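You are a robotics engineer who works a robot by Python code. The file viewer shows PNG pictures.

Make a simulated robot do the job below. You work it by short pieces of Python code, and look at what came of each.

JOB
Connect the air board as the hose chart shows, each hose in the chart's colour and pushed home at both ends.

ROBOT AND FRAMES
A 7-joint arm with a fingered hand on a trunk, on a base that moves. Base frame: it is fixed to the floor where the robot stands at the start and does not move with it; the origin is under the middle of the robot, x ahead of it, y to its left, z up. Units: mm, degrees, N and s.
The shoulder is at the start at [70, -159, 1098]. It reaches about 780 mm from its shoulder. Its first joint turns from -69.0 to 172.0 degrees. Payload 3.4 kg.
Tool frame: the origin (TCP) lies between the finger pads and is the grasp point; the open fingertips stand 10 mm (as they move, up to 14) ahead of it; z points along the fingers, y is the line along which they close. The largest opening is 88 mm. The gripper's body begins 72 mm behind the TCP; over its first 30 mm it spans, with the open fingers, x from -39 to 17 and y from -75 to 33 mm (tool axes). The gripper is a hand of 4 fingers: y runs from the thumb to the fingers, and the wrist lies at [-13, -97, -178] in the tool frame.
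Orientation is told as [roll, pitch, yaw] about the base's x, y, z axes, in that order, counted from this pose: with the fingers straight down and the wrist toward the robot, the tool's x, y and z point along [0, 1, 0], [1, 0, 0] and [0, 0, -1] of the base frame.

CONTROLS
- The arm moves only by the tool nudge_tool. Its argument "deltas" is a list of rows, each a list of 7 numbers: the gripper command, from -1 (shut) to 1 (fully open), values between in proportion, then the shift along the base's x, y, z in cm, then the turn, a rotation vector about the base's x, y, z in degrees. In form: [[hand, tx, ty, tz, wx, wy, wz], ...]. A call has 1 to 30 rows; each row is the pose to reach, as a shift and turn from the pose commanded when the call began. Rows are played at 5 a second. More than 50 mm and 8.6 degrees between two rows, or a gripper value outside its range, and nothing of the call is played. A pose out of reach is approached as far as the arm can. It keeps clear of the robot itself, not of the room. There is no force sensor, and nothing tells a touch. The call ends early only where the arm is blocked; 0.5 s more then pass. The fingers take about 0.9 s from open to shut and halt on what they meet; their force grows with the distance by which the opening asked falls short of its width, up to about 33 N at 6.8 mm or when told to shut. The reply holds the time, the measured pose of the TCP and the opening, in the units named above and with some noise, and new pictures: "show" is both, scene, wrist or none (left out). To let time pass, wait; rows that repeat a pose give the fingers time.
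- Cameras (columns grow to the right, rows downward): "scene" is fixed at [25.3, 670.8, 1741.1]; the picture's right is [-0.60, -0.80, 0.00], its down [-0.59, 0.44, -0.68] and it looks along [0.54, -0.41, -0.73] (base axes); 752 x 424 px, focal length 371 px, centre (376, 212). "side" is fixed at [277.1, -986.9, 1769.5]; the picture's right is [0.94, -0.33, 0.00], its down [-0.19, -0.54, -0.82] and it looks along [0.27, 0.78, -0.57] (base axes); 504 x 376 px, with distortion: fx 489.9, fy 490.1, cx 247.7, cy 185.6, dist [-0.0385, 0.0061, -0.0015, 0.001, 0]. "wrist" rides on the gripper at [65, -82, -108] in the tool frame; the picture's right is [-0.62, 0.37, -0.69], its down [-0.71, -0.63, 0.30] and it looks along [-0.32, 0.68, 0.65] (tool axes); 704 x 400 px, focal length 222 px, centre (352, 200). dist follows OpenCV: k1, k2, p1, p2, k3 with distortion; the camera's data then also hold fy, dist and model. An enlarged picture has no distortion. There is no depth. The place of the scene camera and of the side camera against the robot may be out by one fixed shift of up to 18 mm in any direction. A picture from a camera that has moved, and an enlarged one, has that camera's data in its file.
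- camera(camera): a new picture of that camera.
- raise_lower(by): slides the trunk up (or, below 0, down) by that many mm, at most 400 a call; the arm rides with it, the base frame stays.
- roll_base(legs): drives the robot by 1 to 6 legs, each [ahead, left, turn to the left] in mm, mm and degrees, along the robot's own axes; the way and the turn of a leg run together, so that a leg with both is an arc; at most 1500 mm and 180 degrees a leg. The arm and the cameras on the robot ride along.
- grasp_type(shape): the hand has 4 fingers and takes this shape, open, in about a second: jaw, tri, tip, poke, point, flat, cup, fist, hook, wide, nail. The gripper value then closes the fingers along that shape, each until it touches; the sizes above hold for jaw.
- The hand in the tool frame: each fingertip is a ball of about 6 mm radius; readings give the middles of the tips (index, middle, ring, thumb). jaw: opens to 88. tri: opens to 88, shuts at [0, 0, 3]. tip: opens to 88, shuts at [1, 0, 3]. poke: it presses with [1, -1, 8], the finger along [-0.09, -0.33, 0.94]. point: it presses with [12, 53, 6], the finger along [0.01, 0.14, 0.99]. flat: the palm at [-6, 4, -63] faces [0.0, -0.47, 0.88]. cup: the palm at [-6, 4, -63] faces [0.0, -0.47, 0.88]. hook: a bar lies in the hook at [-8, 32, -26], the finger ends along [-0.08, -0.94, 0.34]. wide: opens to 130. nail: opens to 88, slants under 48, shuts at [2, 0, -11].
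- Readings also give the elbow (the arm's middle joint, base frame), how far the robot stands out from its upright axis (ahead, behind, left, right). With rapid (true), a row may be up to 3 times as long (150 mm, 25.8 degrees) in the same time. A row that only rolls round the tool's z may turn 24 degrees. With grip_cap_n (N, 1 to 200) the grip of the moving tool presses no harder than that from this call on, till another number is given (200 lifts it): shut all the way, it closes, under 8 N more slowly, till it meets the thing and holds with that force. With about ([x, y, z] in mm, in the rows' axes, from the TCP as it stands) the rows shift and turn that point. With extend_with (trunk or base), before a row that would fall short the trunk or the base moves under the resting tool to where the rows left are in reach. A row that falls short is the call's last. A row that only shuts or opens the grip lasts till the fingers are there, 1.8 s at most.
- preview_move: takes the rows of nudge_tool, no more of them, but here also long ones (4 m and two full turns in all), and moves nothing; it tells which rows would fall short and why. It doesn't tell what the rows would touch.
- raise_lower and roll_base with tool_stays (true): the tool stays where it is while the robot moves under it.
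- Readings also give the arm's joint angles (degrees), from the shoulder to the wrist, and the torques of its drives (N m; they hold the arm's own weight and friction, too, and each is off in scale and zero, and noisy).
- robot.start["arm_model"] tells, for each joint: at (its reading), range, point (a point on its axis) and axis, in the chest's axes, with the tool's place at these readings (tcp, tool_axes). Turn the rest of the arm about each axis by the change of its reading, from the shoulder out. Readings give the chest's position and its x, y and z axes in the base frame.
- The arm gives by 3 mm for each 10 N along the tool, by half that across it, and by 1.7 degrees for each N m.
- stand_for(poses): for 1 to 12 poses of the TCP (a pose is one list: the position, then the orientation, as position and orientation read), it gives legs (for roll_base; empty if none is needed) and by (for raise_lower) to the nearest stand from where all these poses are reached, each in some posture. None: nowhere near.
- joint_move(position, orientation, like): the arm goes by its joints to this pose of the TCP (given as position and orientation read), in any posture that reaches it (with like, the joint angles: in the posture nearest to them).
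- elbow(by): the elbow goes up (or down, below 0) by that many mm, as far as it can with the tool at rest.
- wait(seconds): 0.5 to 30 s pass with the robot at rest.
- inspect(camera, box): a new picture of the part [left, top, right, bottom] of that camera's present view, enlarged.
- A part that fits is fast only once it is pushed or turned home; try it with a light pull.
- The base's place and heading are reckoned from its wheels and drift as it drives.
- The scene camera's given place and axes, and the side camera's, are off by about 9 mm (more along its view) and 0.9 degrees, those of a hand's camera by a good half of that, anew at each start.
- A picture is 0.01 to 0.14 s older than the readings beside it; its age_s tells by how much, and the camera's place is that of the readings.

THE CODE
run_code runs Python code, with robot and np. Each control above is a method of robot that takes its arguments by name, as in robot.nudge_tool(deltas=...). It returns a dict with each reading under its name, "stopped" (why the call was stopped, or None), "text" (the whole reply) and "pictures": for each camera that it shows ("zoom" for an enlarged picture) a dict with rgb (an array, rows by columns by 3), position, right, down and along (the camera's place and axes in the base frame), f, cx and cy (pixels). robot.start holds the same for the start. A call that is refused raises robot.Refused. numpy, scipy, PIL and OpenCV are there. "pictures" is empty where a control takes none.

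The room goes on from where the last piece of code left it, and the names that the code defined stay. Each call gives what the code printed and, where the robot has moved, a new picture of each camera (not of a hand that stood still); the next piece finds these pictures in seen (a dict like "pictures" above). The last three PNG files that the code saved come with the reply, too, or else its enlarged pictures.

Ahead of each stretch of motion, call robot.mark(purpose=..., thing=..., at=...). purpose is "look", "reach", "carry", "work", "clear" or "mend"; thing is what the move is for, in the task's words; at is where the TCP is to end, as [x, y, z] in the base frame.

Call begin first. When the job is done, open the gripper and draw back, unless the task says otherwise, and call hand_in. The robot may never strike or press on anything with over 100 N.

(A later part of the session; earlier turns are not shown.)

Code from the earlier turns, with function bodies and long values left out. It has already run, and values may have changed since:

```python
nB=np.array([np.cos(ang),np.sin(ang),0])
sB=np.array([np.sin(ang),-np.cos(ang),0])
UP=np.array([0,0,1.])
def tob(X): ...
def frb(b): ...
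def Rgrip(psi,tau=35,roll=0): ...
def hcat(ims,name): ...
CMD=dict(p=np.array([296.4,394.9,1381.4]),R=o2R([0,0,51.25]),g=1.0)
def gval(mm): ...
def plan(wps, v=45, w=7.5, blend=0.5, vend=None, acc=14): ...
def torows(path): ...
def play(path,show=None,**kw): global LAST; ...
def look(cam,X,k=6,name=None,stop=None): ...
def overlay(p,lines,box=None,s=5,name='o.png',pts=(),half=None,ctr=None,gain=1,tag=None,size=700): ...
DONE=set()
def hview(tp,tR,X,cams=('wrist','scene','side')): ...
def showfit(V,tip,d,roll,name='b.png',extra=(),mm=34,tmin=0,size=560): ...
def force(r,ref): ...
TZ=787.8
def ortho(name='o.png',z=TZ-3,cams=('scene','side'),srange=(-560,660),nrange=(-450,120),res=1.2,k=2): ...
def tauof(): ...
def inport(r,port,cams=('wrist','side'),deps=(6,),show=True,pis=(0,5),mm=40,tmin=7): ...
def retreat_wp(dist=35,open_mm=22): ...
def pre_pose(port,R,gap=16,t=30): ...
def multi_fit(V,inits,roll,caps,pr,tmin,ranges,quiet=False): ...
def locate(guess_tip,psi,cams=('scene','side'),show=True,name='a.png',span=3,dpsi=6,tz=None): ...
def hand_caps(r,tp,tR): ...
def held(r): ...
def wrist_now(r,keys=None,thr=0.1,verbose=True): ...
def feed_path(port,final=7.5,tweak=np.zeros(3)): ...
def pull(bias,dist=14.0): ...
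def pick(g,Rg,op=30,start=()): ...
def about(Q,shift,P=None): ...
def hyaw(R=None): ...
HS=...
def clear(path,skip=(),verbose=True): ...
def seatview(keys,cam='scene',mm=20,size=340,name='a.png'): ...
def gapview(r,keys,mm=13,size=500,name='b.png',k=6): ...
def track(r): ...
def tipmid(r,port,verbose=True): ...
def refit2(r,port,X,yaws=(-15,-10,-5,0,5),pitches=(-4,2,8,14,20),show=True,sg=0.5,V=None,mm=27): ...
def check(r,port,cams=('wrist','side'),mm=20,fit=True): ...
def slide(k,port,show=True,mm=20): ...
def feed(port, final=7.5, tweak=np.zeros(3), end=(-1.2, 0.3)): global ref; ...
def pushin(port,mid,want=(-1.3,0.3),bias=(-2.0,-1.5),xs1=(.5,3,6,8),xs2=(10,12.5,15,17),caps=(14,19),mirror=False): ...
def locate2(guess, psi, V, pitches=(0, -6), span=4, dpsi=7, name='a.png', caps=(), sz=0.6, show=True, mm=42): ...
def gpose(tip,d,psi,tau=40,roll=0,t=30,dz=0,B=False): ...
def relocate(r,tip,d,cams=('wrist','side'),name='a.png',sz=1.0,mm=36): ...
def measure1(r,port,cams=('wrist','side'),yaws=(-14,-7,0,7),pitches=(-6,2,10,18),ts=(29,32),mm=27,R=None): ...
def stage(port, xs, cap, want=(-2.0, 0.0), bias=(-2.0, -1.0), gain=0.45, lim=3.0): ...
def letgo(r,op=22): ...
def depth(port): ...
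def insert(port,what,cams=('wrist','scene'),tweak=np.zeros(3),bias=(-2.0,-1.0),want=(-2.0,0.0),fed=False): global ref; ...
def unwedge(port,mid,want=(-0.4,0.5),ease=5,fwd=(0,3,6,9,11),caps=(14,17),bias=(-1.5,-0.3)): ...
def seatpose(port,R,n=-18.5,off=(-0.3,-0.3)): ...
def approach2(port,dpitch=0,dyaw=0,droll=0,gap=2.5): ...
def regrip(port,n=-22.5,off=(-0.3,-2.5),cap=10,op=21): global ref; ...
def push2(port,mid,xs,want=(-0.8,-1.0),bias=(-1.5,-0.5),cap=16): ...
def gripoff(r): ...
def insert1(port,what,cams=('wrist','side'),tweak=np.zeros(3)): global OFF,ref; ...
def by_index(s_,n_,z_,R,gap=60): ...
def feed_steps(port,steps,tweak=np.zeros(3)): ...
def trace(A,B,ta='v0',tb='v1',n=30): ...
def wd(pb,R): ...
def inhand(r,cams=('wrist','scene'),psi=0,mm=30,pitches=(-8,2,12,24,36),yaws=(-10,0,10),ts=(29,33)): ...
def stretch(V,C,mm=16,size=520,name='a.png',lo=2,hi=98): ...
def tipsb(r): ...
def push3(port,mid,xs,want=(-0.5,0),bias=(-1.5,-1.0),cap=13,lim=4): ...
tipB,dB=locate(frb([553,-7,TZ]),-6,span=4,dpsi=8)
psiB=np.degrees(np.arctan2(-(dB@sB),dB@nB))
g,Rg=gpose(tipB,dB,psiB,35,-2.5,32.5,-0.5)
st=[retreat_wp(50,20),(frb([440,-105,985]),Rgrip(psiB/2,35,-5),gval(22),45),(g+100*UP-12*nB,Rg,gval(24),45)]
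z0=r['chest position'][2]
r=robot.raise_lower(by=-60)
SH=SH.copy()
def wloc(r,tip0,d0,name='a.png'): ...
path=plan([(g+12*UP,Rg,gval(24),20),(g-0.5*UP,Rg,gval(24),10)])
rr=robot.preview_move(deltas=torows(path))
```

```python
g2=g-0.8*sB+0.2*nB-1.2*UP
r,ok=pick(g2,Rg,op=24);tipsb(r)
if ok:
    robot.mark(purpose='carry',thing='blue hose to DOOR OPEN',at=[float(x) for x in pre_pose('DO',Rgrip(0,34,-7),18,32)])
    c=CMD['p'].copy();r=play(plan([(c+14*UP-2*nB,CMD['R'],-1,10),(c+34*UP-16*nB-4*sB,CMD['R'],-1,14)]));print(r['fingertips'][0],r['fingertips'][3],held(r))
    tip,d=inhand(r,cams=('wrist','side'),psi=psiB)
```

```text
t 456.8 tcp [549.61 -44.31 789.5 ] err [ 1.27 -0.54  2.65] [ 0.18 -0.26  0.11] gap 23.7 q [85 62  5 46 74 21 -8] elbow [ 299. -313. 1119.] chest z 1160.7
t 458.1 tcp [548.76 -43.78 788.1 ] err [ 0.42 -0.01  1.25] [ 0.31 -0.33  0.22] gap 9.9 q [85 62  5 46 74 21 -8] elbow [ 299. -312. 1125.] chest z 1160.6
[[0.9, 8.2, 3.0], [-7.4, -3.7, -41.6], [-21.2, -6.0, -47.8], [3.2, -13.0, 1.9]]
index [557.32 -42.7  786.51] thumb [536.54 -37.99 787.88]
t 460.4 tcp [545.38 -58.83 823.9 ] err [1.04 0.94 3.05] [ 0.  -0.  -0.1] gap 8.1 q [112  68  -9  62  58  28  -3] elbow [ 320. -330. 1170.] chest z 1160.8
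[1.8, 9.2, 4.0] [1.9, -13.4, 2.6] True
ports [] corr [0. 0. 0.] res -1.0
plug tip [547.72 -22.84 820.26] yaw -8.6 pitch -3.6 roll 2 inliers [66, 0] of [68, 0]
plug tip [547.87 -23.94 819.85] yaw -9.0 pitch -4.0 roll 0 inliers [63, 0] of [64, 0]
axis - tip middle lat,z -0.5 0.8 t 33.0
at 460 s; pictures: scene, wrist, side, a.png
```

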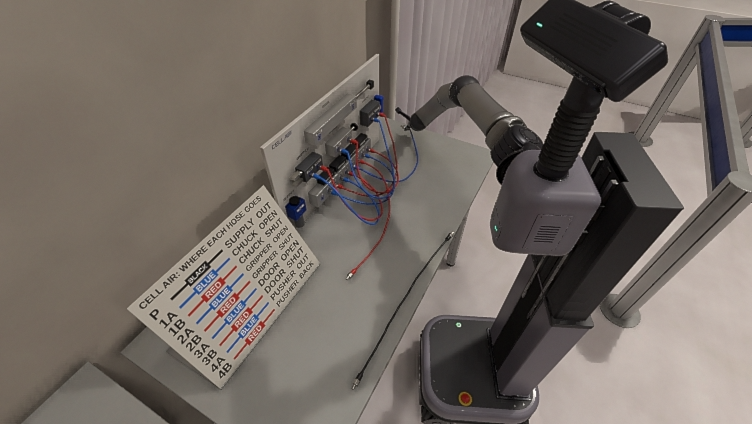

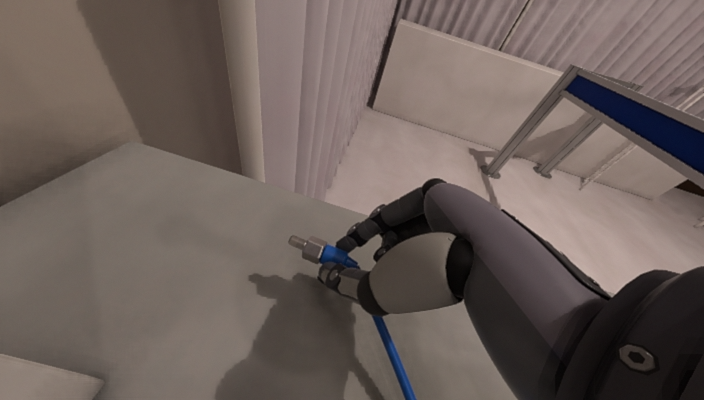

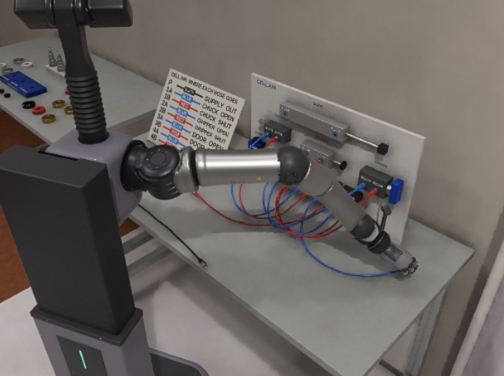

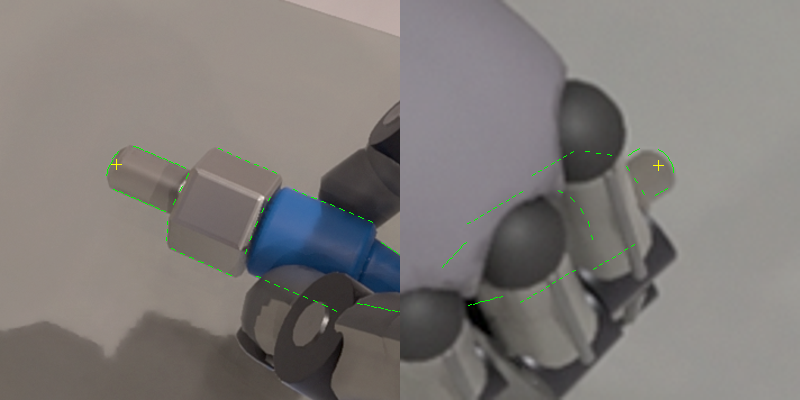

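```python
Rp=Rgrip(0,33,-7);pp=pre_pose('DO',Rp,18,33)
w=[(frb([455,-135,925]),Rgrip(-7,34,-4),-1),(frb([310,-135,1045]),Rgrip(-3,33,-6),-1),(frb([222,-100,1081]),Rp,-1),(pp,Rp,-1,18)]
path=plan(w,v=28,w=6.5);print([round(wd(tob(p),R)) for p,R,_ in path]);m=clear(path);rr=robot.preview_move(deltas=torows(path));print(len(path),rr['text'])
```

```text
[512, 492, 467, 442, 419, 397, 377, 359, 343, 331, 320, 311, 306, 305, 308, 314, 324, 338, 354, 368, 374]
clear [('plugCS', (np.float64(29.7), 'cam', 1)), ('chuck', (np.float64(43.2), 'cam', 0)), ('table', (np.float64(48.0), 'kn5', 0)), ('door', (np.float64(57.3), 'ix', 20))]
21 every row is in reach
fingertips at the last pose, as now bent (base frame): [[897.0, 78.0, 1085.0], [859.0, 78.0, 1121.0], [845.0, 72.0, 1119.0], [888.0, 98.0, 1083.0]]
at 460 s; pictures: scene, wrist, side
```

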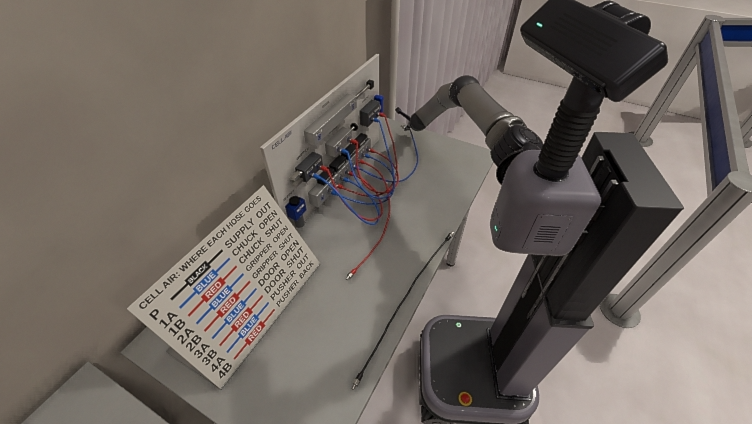

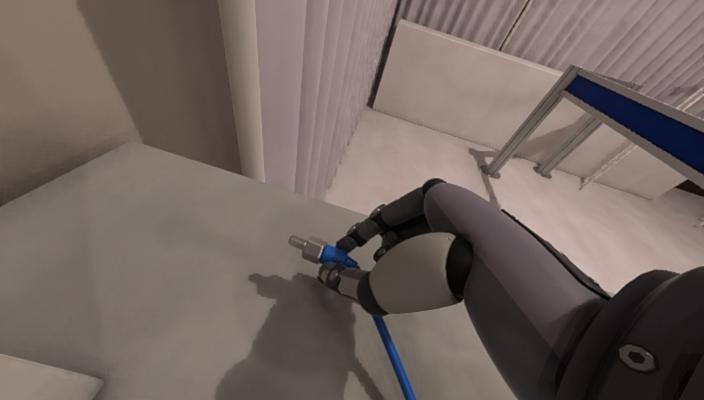

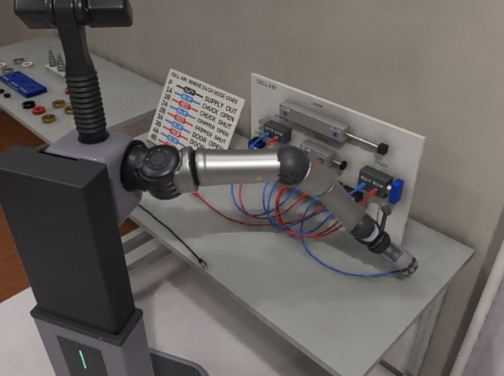

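```python
r=play(path,grip_cap_n=11);print(r['fingertips'][0],r['fingertips'][3],held(r))
measure1(r,'DO',cams=('wrist','scene','side'));o=gripoff(r)
```

```text
t 465.1 tcp [ 220.12  -52.94 1086.4 ] err [1.04 0.91 2.53] [ 0.14  0.18 -0.25] gap 8.8 q [154   2 -24 110 109  39 -21] elbow [  87. -394. 1399.] chest z 1159.8
[1.8, 9.2, 4.0] [1.7, -12.6, 2.1] True
ports [('DO', 0.49)] corr [ 0.24 -0.29  0.29] res 0.1
plug tip [ 219.43  -17.57 1081.18] yaw -1.2 pitch -5.2 roll 4 inliers [62, 23, 3] of [66, 28, 4]
plug tip [ 219.62  -17.64 1080.9 ] yaw -3.2 pitch -8.1 roll 3 inliers [60, 21, 5] of [67, 28, 5]
t 33.8 off [ 0.22 -0.01 -0.28] radial-10.8 [-0.68  0.02  0.15] tau 33.0 | tip - port (s,n,z) [  2.51 -17.57   0.16]
axis - fingertip middle (s,z) [-0.73 -0.71] t 33.6
at 465 s; pictures: scene, wrist, side, b.png
```

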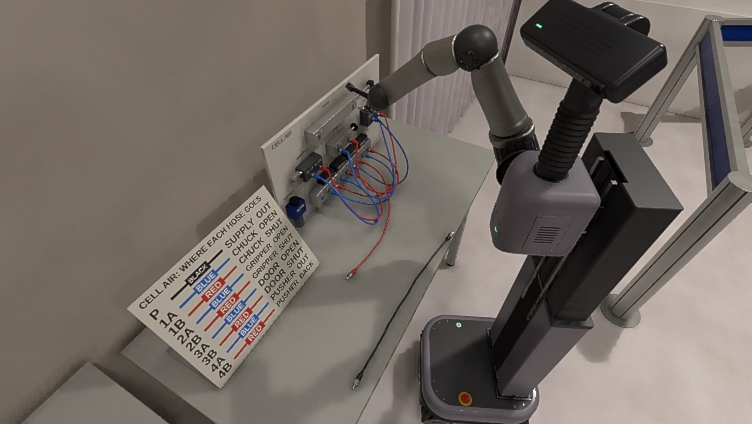

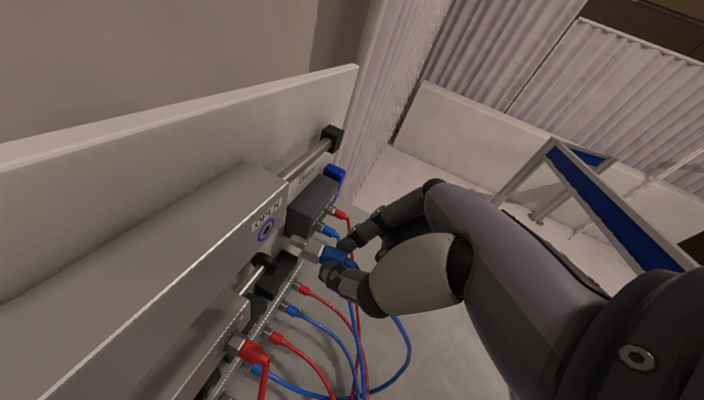

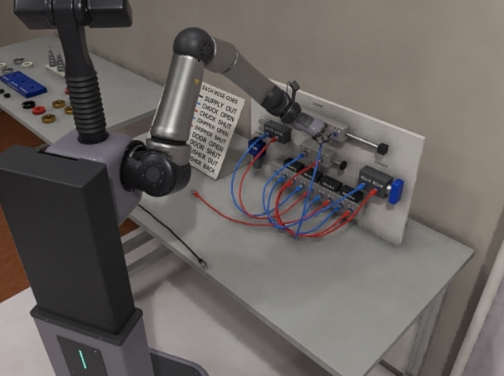

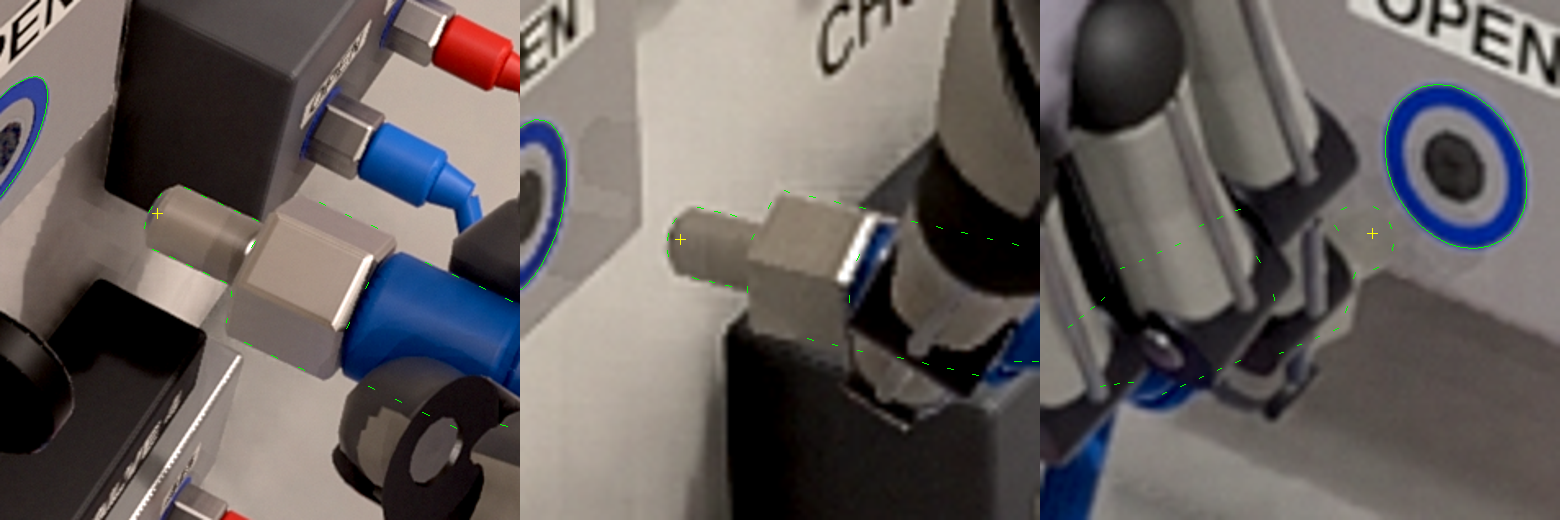

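```python
CMD['p']=CMD['p']+1.0*sB+0.7*nB+2.6*UP
robot.mark(purpose='work',thing='push blue plug into DOOR OPEN',at=[float(x) for x in pre_pose('DO',CMD['R'],-12,33)])
r=approach2('DO',dpitch=2.5,dyaw=0);check(r,'DO',cams=('wrist','scene','side'))
```

```text
clear [('door', (np.float64(27.7), 'ix', 3)), ('board', (np.float64(62.5), 'ix', 3)), ('push', (np.float64(104.8), 'kn1', 3)), ('plugPB', (np.float64(112.7), 'kn5', 3))]
t 466.1 tcp [ 218.58  -38.6  1085.1 ] err [ 1.06 -0.31  0.26] [-0.05  0.33 -0.37] gap 8.9 q [151   2 -24 107 108  38 -18] elbow [  82. -383. 1393.] chest z 1159.8
tracked [-0.34 -2.59 -0.18] [-0.28 -0.31]
plug tip [ 216.57   -2.24 1080.51] yaw -0.3 pitch -2.3 roll 2 inliers [66, 37, 10] of [69, 44, 10]
plug tip [ 216.57   -2.13 1080.52] yaw 0.1 pitch -1.9 roll 2 inliers [62, 39, 7] of [69, 43, 10]
fitted  [-0.34 -2.24 -0.52] [-0.33 -0.61]
at 466 s; pictures: scene, wrist, side, b.png
```

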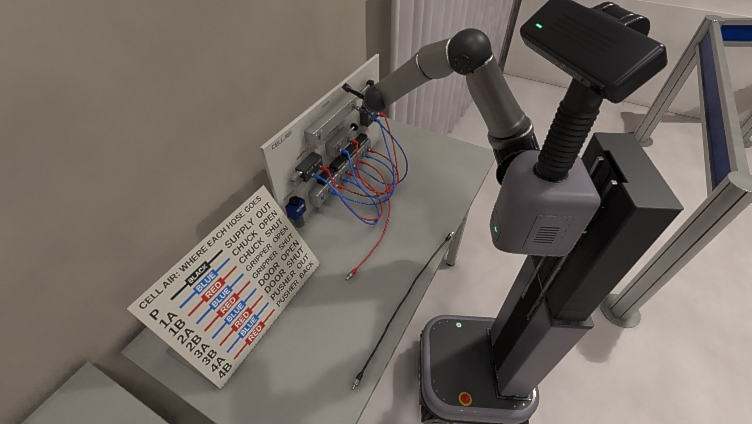

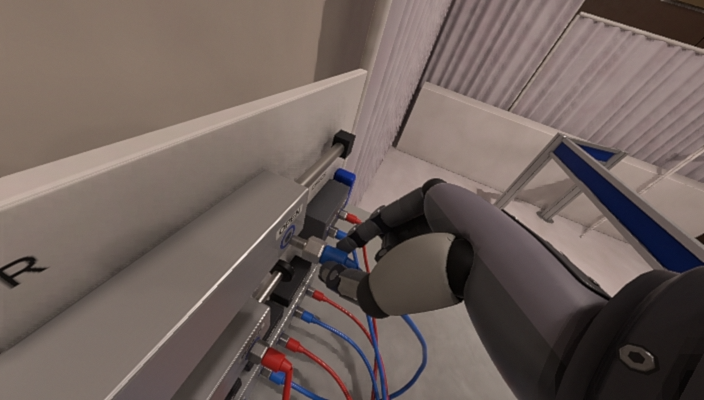

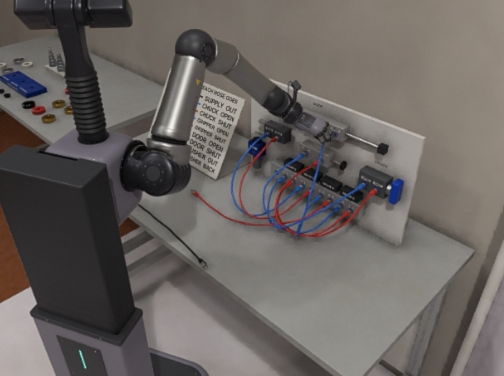

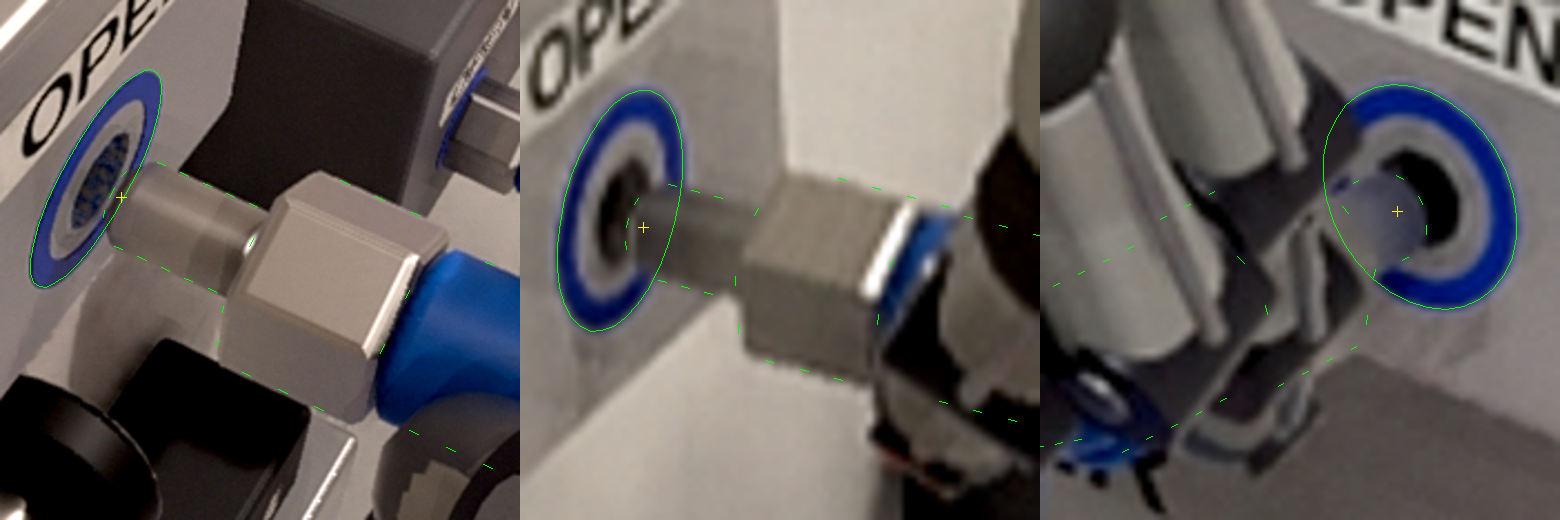

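```python
ref=dict(r);r=play(feed_path('DO',tweak=-0.5*sB));print('F',force(r,ref),r['fingertips'][0],r['fingertips'][3]);inport(r,'DO',cams=('wrist','scene','side'),deps=(3,6),pis=(-2,3),tmin=4,mm=26);mid=tipmid(r,'DO');o=gripoff(r)
```

```text
t 467.6 tcp [ 216.33  -30.47 1084.8 ] err [-1.24 -1.89  0.84] [-0.01  0.24 -0.36] gap 9.4 q [150   3 -24 105 109  39 -19] elbow [  84. -371. 1390.] chest z 1160.5
F [-0.3   3.78  0.01] [0.7, 7.3, 2.5] [1.3, -12.8, 1.7]
ports [('DO', 0.31)] corr [-0.17 -0.56  0.14] res 0.1
plug tip [ 217.      3.9  1080.72] yaw -3.4 pitch -0.3 roll 1 inliers [44, 23, 9] of [52, 26, 9]
plug tip [ 216.68    4.12 1081.16] yaw -2.0 pitch 1.5 roll 61 inliers [43, 22, 8] of [50, 27, 9]
tips rel port [  7.46 -29.23   2.97] [-12.61 -28.99   1.56] tool err [-0.65 -2.58  0.79]
index [  7.46 -29.23   2.97] thumb [-12.61 -28.99   1.56] mid [ -2.57 -29.11   2.26]
axis - fingertip middle (s,z) [ 0.69 -2.38] t 33.1
at 468 s; pictures: scene, wrist, side, b.png
```

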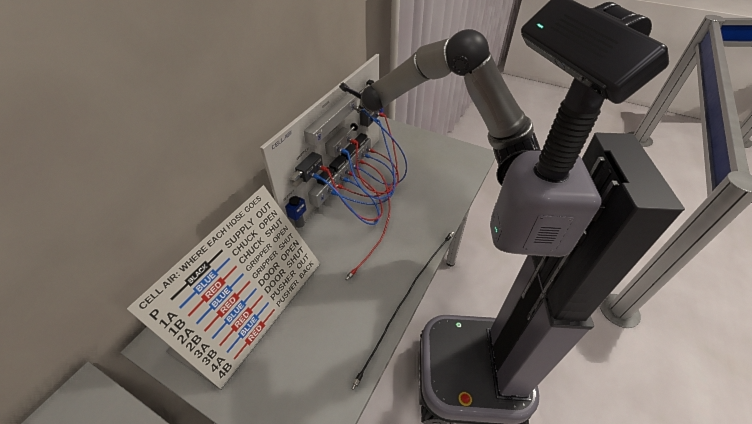

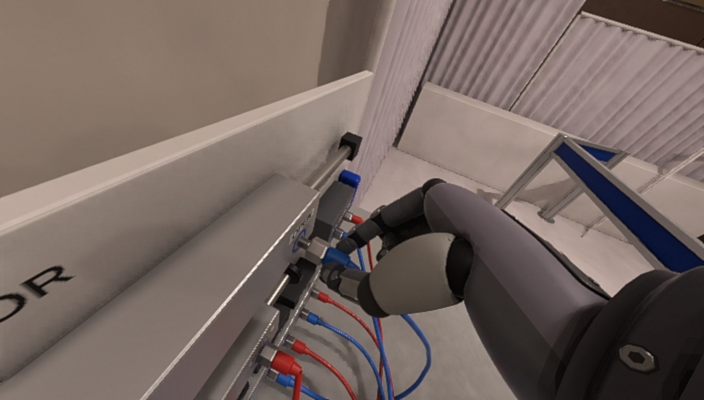

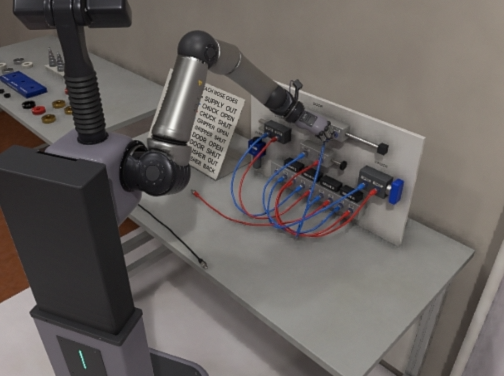

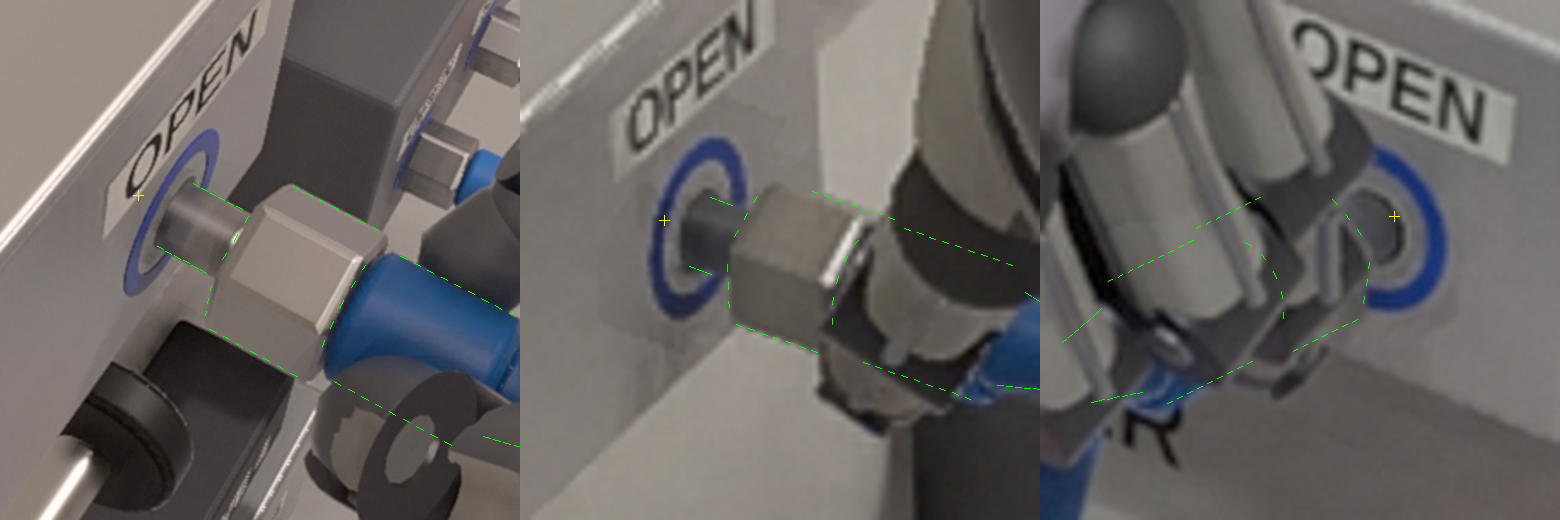

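```python
r,mid=push3('DO',mid,(0.5,3,5.5,7.5),want=(-1.4,0.6),bias=(-1.8,-1.5),cap=13)
inport(r,'DO',cams=('wrist','scene','side'),deps=(5,8),pis=(-2,3),tmin=7,mm=26);o=gripoff(r)
```

```text
t 468.9 tcp [ 218.36  -27.24 1084.1 ] err [ 0.52 -6.16  2.55] [-0.01  0.24 -0.46] gap 8.6 q [149   4 -24 103 109  40 -19] elbow [  86. -372. 1387.] chest z 1159.2
F [-0.39  7.91 -0.14] [0.7, 7.3, 2.5] [1.3, -12.8, 1.7]
index [  8.54 -25.26   2.13] thumb [-11.53 -24.99   0.69] mid [ -1.5  -25.12   1.41]
ports [('DO', 0.26)] corr [ 0.41 -0.01  0.21] res 0.1
plug tip [ 215.91    7.63 1082.08] yaw 1.2 pitch 4.2 roll 58 inliers [40, 21, 8] of [40, 24, 9]
plug tip [ 215.41    5.65 1082.92] yaw 2.0 pitch 6.4 roll -5 inliers [37, 23, 7] of [40, 25, 11]
tips rel port [  8.54 -25.26   2.13] [-11.53 -24.99   0.69] tool err [ 0.15 -6.1   2.36]
axis - fingertip middle (s,z) [ 1.17 -2.77] t 32.6
at 469 s; pictures: scene, wrist, side, b.png
```

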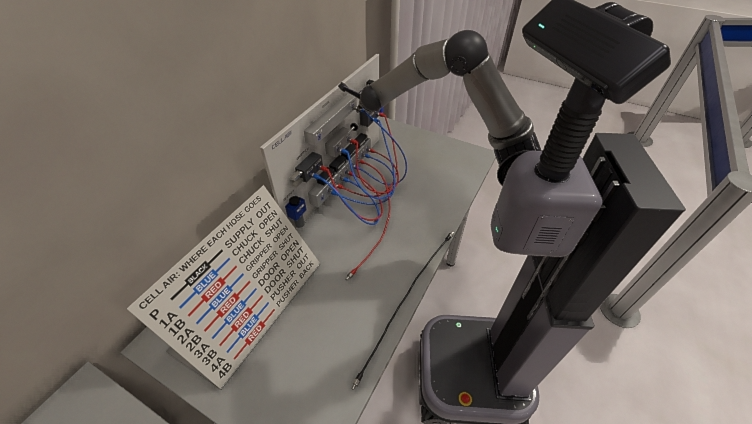

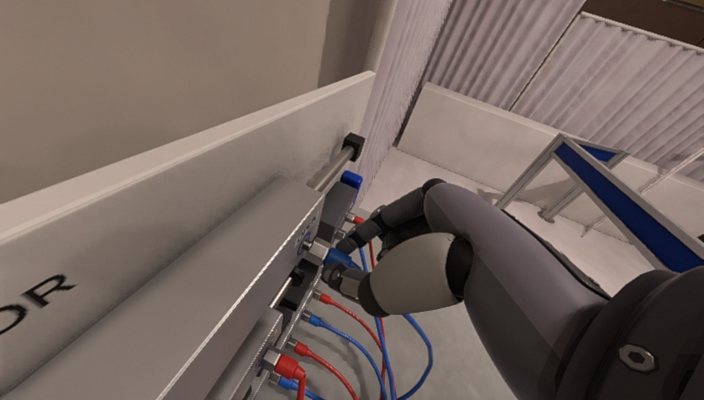

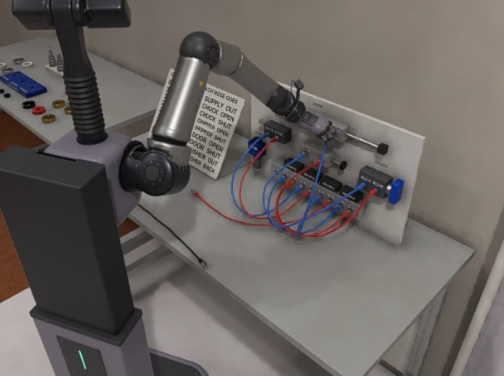

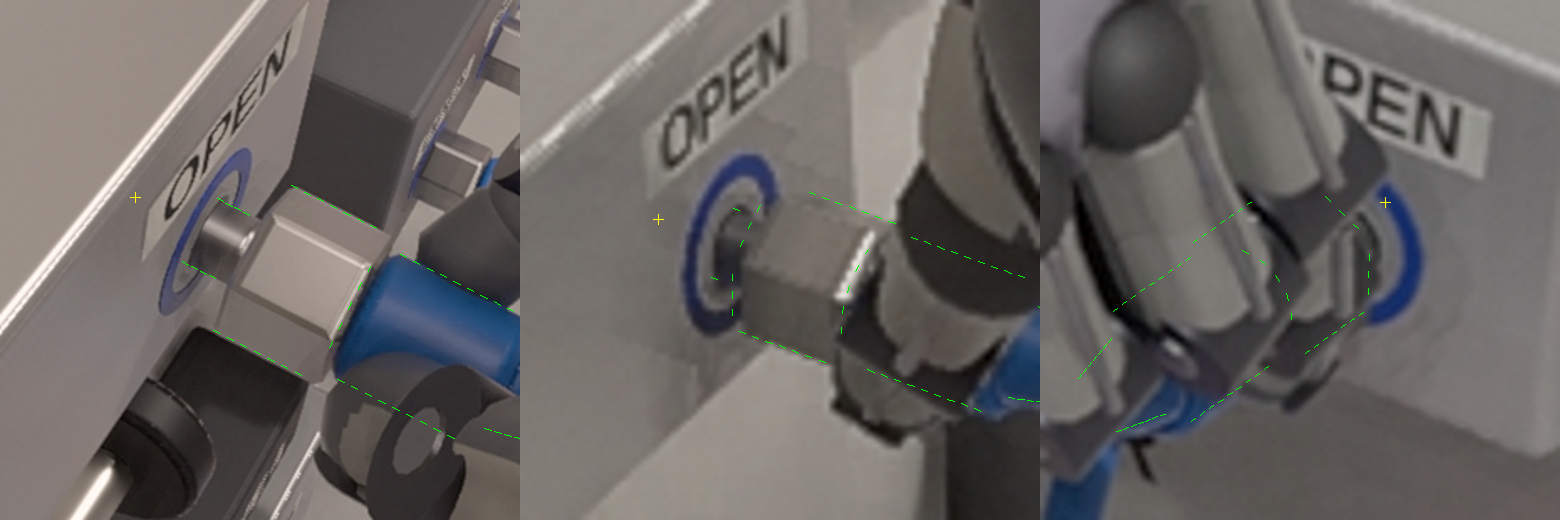

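```python
r,mid=push3('DO',mid,(2,5,7.5,10,12),want=(-1.5,1.0),bias=(-2.2,-1.2),cap=16);gapview(r,['DO'],mm=12,size=600)
```

```text
t 470.3 tcp [ 218.35  -19.99 1084.5 ] err [  2.28 -10.91   4.33] [ 0.21  0.01 -0.22] gap 8.2 q [148   5 -23 101 109  40 -20] elbow [  90. -360. 1382.] chest z 1159.7
F [-1.78 15.61 -3.31] [0.7, 7.3, 2.5] [1.1, -11.6, 2.7]
index [  8.32 -17.59   2.77] thumb [-10.45 -16.95   0.59] mid [ -1.07 -17.27   1.68]
at 470 s; pictures: scene, wrist, side, b.png
```

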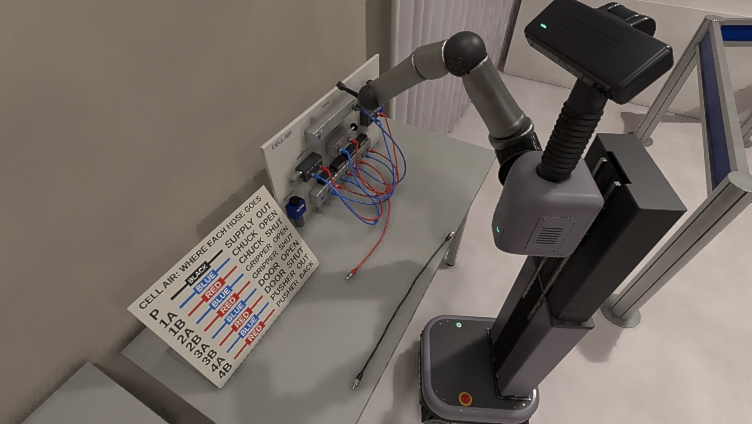

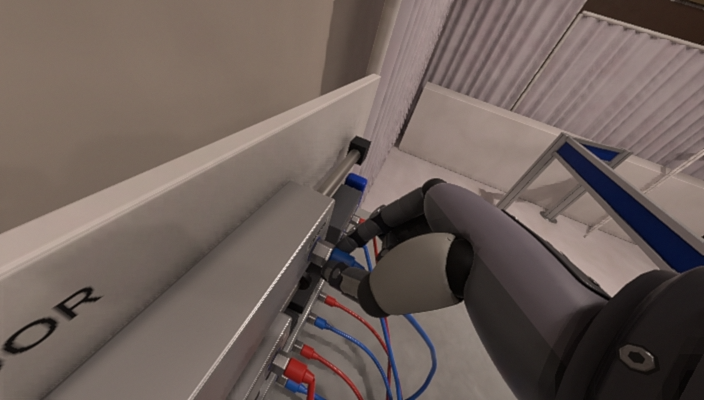

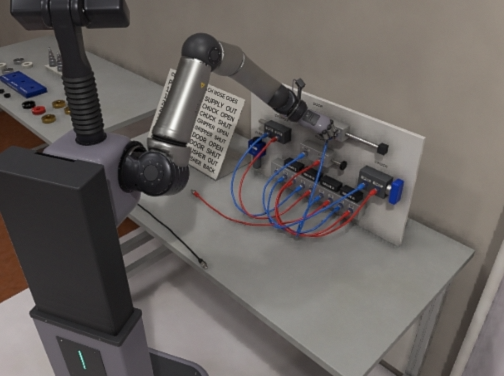

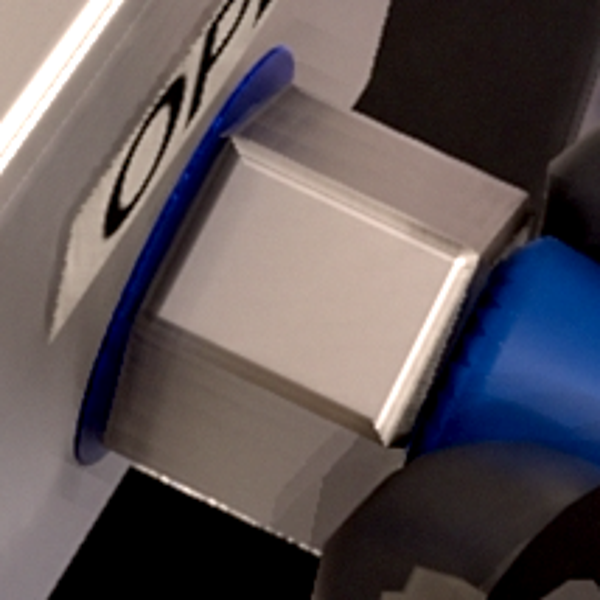

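```python
robot.mark(purpose='clear',thing='blue plug in DOOR OPEN',at=[float(x) for x in retreat_wp(45,22)[0]])
r=letgo(r,22);DONE.add('DO');gapview(r,['DO'],mm=11,size=500);ortho(srange=(-560,460),res=1.0)
tipR,dR=locate(frb([-199,-212,TZ]),85,span=4)
psiR=np.degrees(np.arctan2(-(dR@sB),dR@nB));print(psiR)
```

```text
t 472.1 tcp [ 218.67  -21.38 1085.6 ] err [ 0.21 -0.84  0.88] [ 0.34 -0.03  0.19] gap 23.5 q [149   4 -24 103 108  39 -19] elbow [  87. -371. 1388.] chest z 1159.9
plug tip [-200.57 -213.89  787.12] yaw 81.7 pitch -0.9 roll 1 inliers [48, 52] of [53, 63]
plug tip [-200.57 -213.9   787.11] yaw 81.8 pitch -0.8 roll 0 inliers [48, 51] of [54, 65]
81.70229699305435
at 472 s; pictures: scene, wrist, side, b.png, o.png, a.png
```

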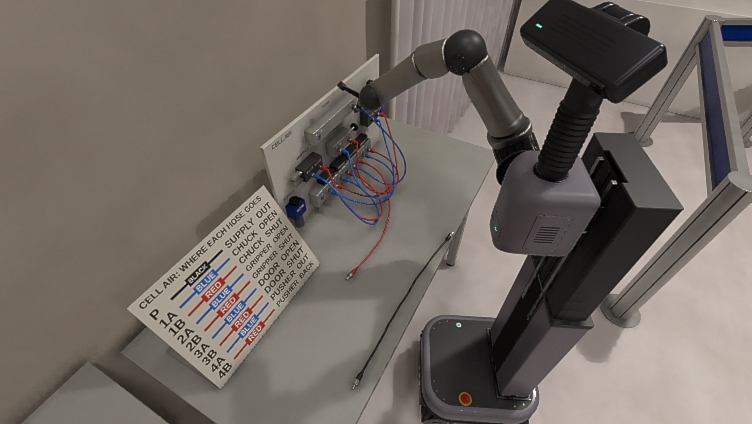

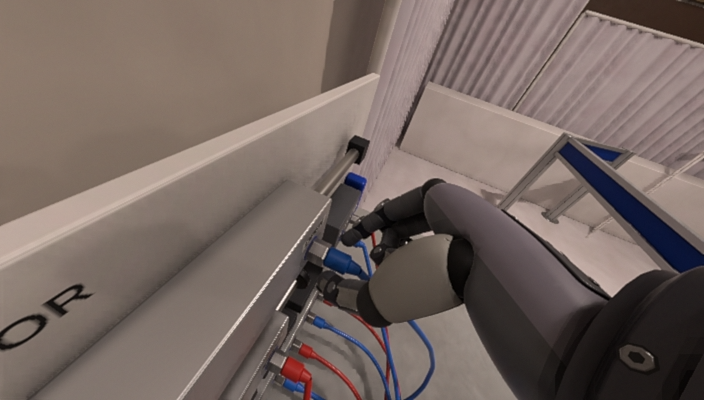

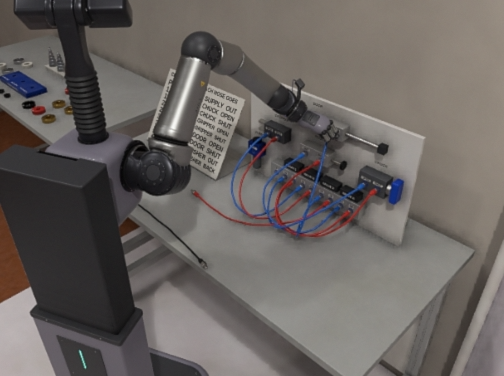

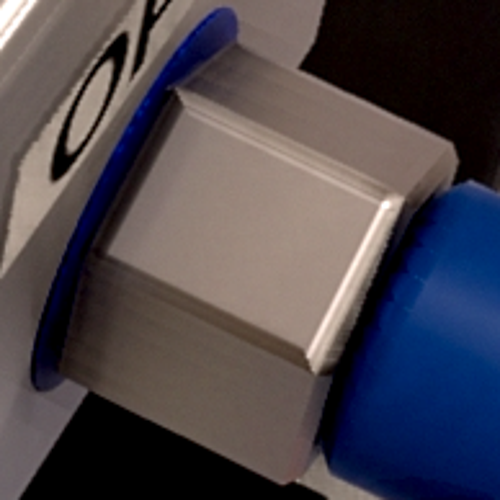

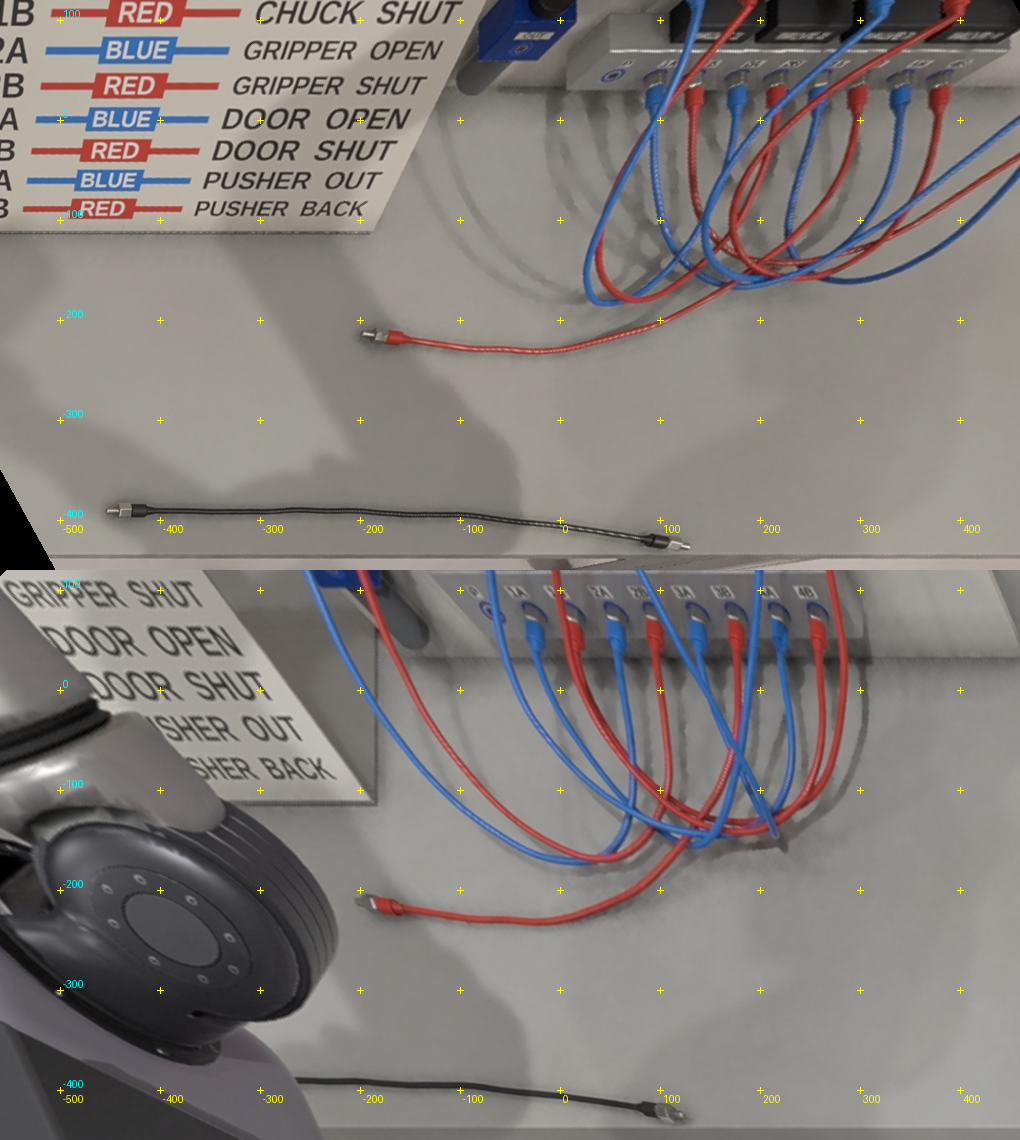

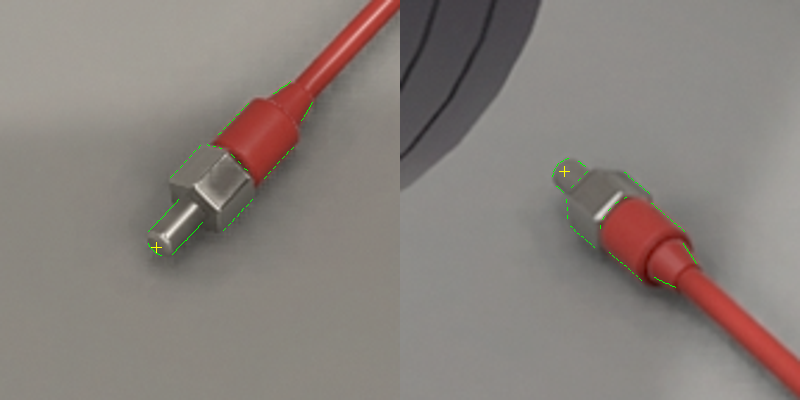

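```python
g,Rg=gpose(tipR,dR,psiR,35,-2.5,32.5,-1.7)
st=[retreat_wp(50,22),(frb([60,-105,1075]),Rgrip(12,35,-7),gval(24),45),(frb([-85,-175,935]),Rgrip(50,35,-5),gval(24),45),(g+45*UP+8*sB,Rg,gval(24),40)]
path=plan(st+[(g+12*UP,Rg,gval(24),20),(g-0.5*UP,Rg,gval(24),10)]);clear(path[2:]);print(tob(g));print([round(wd(tob(p),R)) for p,R,_ in path]);rr=robot.preview_move(deltas=torows(path));print(len(path),rr['text'])
```

```text
clear [('table', (np.float64(8.6), 'kn5', 18)), ('plugDO', (np.float64(40.8), 'kn1', 0)), ('door', (np.float64(62.1), 'ix', 0)), ('board', (np.float64(88.0), 'ix', 0))]
[-165.76 -218.04  787.88]
[397, 389, 378, 364, 351, 340, 330, 320, 309, 300, 295, 294, 296, 301, 309, 320, 333, 348, 360, 366, 368]
21 every row is in reach
fingertips at the last pose, as now bent (base frame): [[588.0, 366.0, 786.0], [577.0, 329.0, 816.0], [579.0, 315.0, 813.0], [555.0, 355.0, 785.0]]
at 472 s; pictures: scene, wrist, side
```

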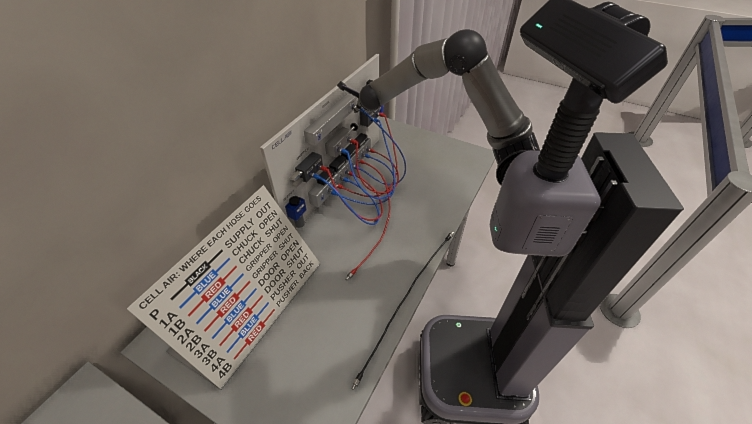

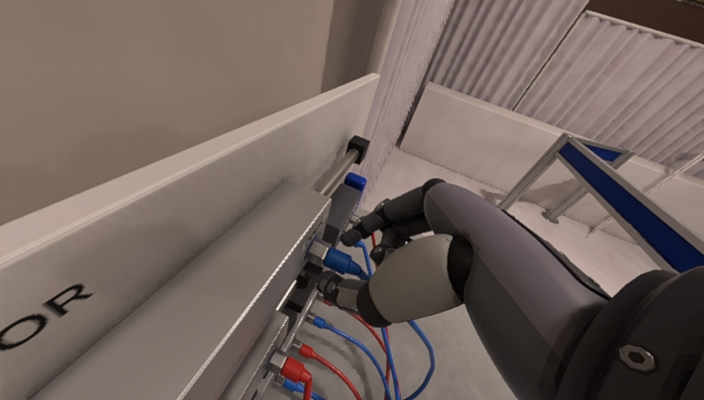

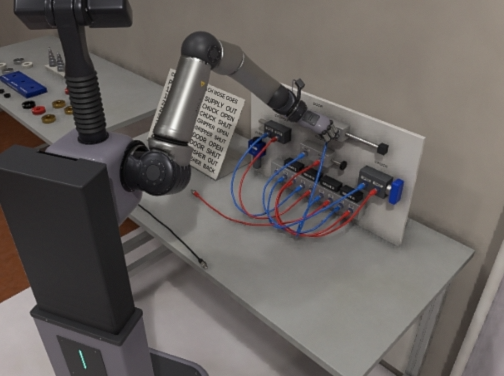

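```python
robot.mark(purpose='reach',thing='red hose from 3B, free plug',at=[float(x) for x in g])
r,ok=pick(g,Rg,op=24,start=st);print(ok);tipsb(r)
if ok:
    robot.mark(purpose='carry',thing='red hose to DOOR SHUT',at=[float(x) for x in pre_pose('DS',Rgrip(0,34,-7),18,32)])
    c=CMD['p'].copy();r=play(plan([(c+14*UP+1*sB,CMD['R'],-1,10),(c+34*UP+10*sB,CMD['R'],-1,14)]));print(r['fingertips'][0],r['fingertips'][3],held(r))
    tip,d=inhand(r,cams=('wrist','scene'),psi=psiR)
```

```text
t 477.0 tcp [-166.6  -220.63  790.  ] err [-0.84 -2.59  2.62] [0.16 0.16 0.07] gap 23.1 q [107 -10  12 113  16  58  39] elbow [ -38. -313. 1218.] chest z 1159.5
t 478.6 tcp [-168.03 -221.04  789.5 ] err [-2.26 -3.01  2.12] [0.16 0.16 0.07] gap 7.3 q [107 -10  12 112  16  58  39] elbow [ -39. -311. 1212.] chest z 1159.4
[[0.7, 8.2, 2.5], [-7.1, -3.0, -46.2], [-21.1, -5.9, -52.7], [2.5, -13.0, 2.9]]
True
index [-168.84 -212.58  788.21] thumb [-173.56 -233.33  788.03]
t 481.1 tcp [-156.46 -218.59  820.2 ] err [-0.7  -0.55 -1.18] [-0.13  0.06 -0.04] gap 9.1 q [114  -8  12 119  15  58  39] elbow [ -27. -313. 1247.] chest z 1161.0
[0.9, 8.6, 3.3] [2.2, -12.1, 2.9] True
ports [('P', 0.52)] corr [-0.1   0.17 -0.42] res 0.2
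plug tip [-190.67 -214.5   817.66] yaw 80.0 pitch -0.9 roll -0 inliers [60, 48] of [61, 52]
plug tip [-189.48 -213.94  816.43] yaw 76.7 pitch -5.7 roll -3 inliers [59, 40] of [61, 42]
axis - tip middle lat,z 0.0 0.3 t 31.1
at 481 s; pictures: scene, wrist, side, a.png
```

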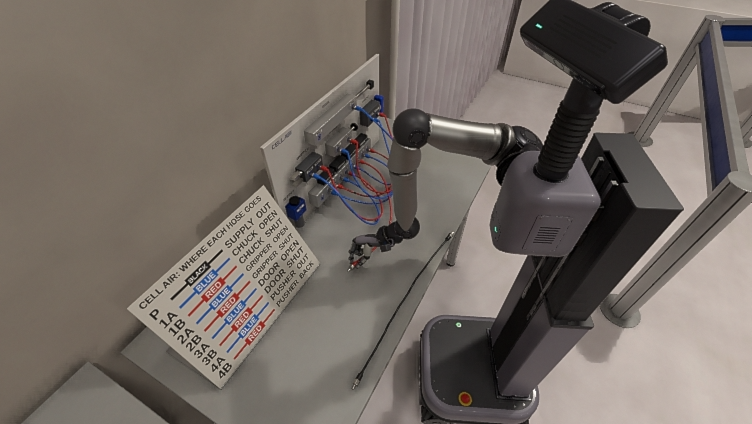

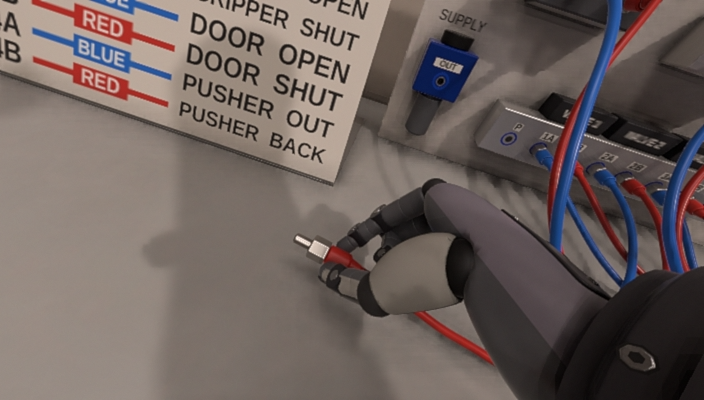

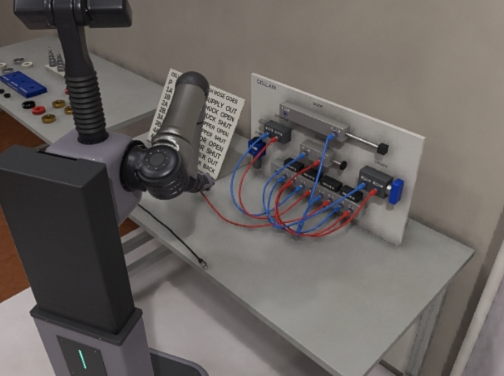

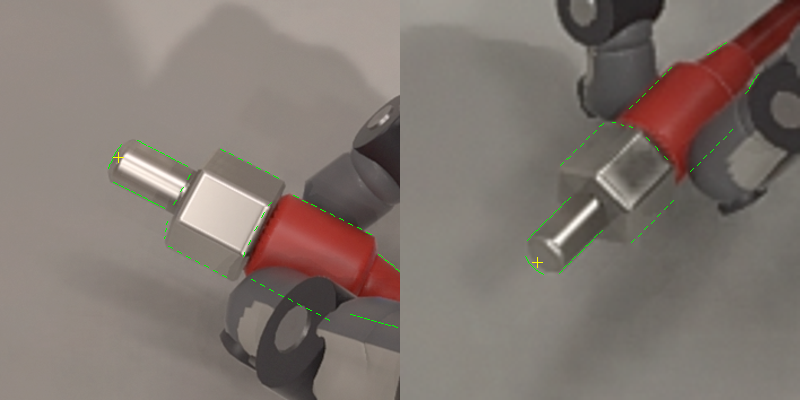

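```python
C=frb([170,-135,830]);V=[look(c,C,3) for c in ('scene','side')]
ims=[overlay(p,[],name=None,ctr=C,half=150*p['f']/((C-p['position'])@p['along']),gain=1.3,size=800,tag='v%d'%i) for i,p in enumerate(V)];hcat(ims,'b.png')
```

```text
at 481 s; pictures: b.png
```

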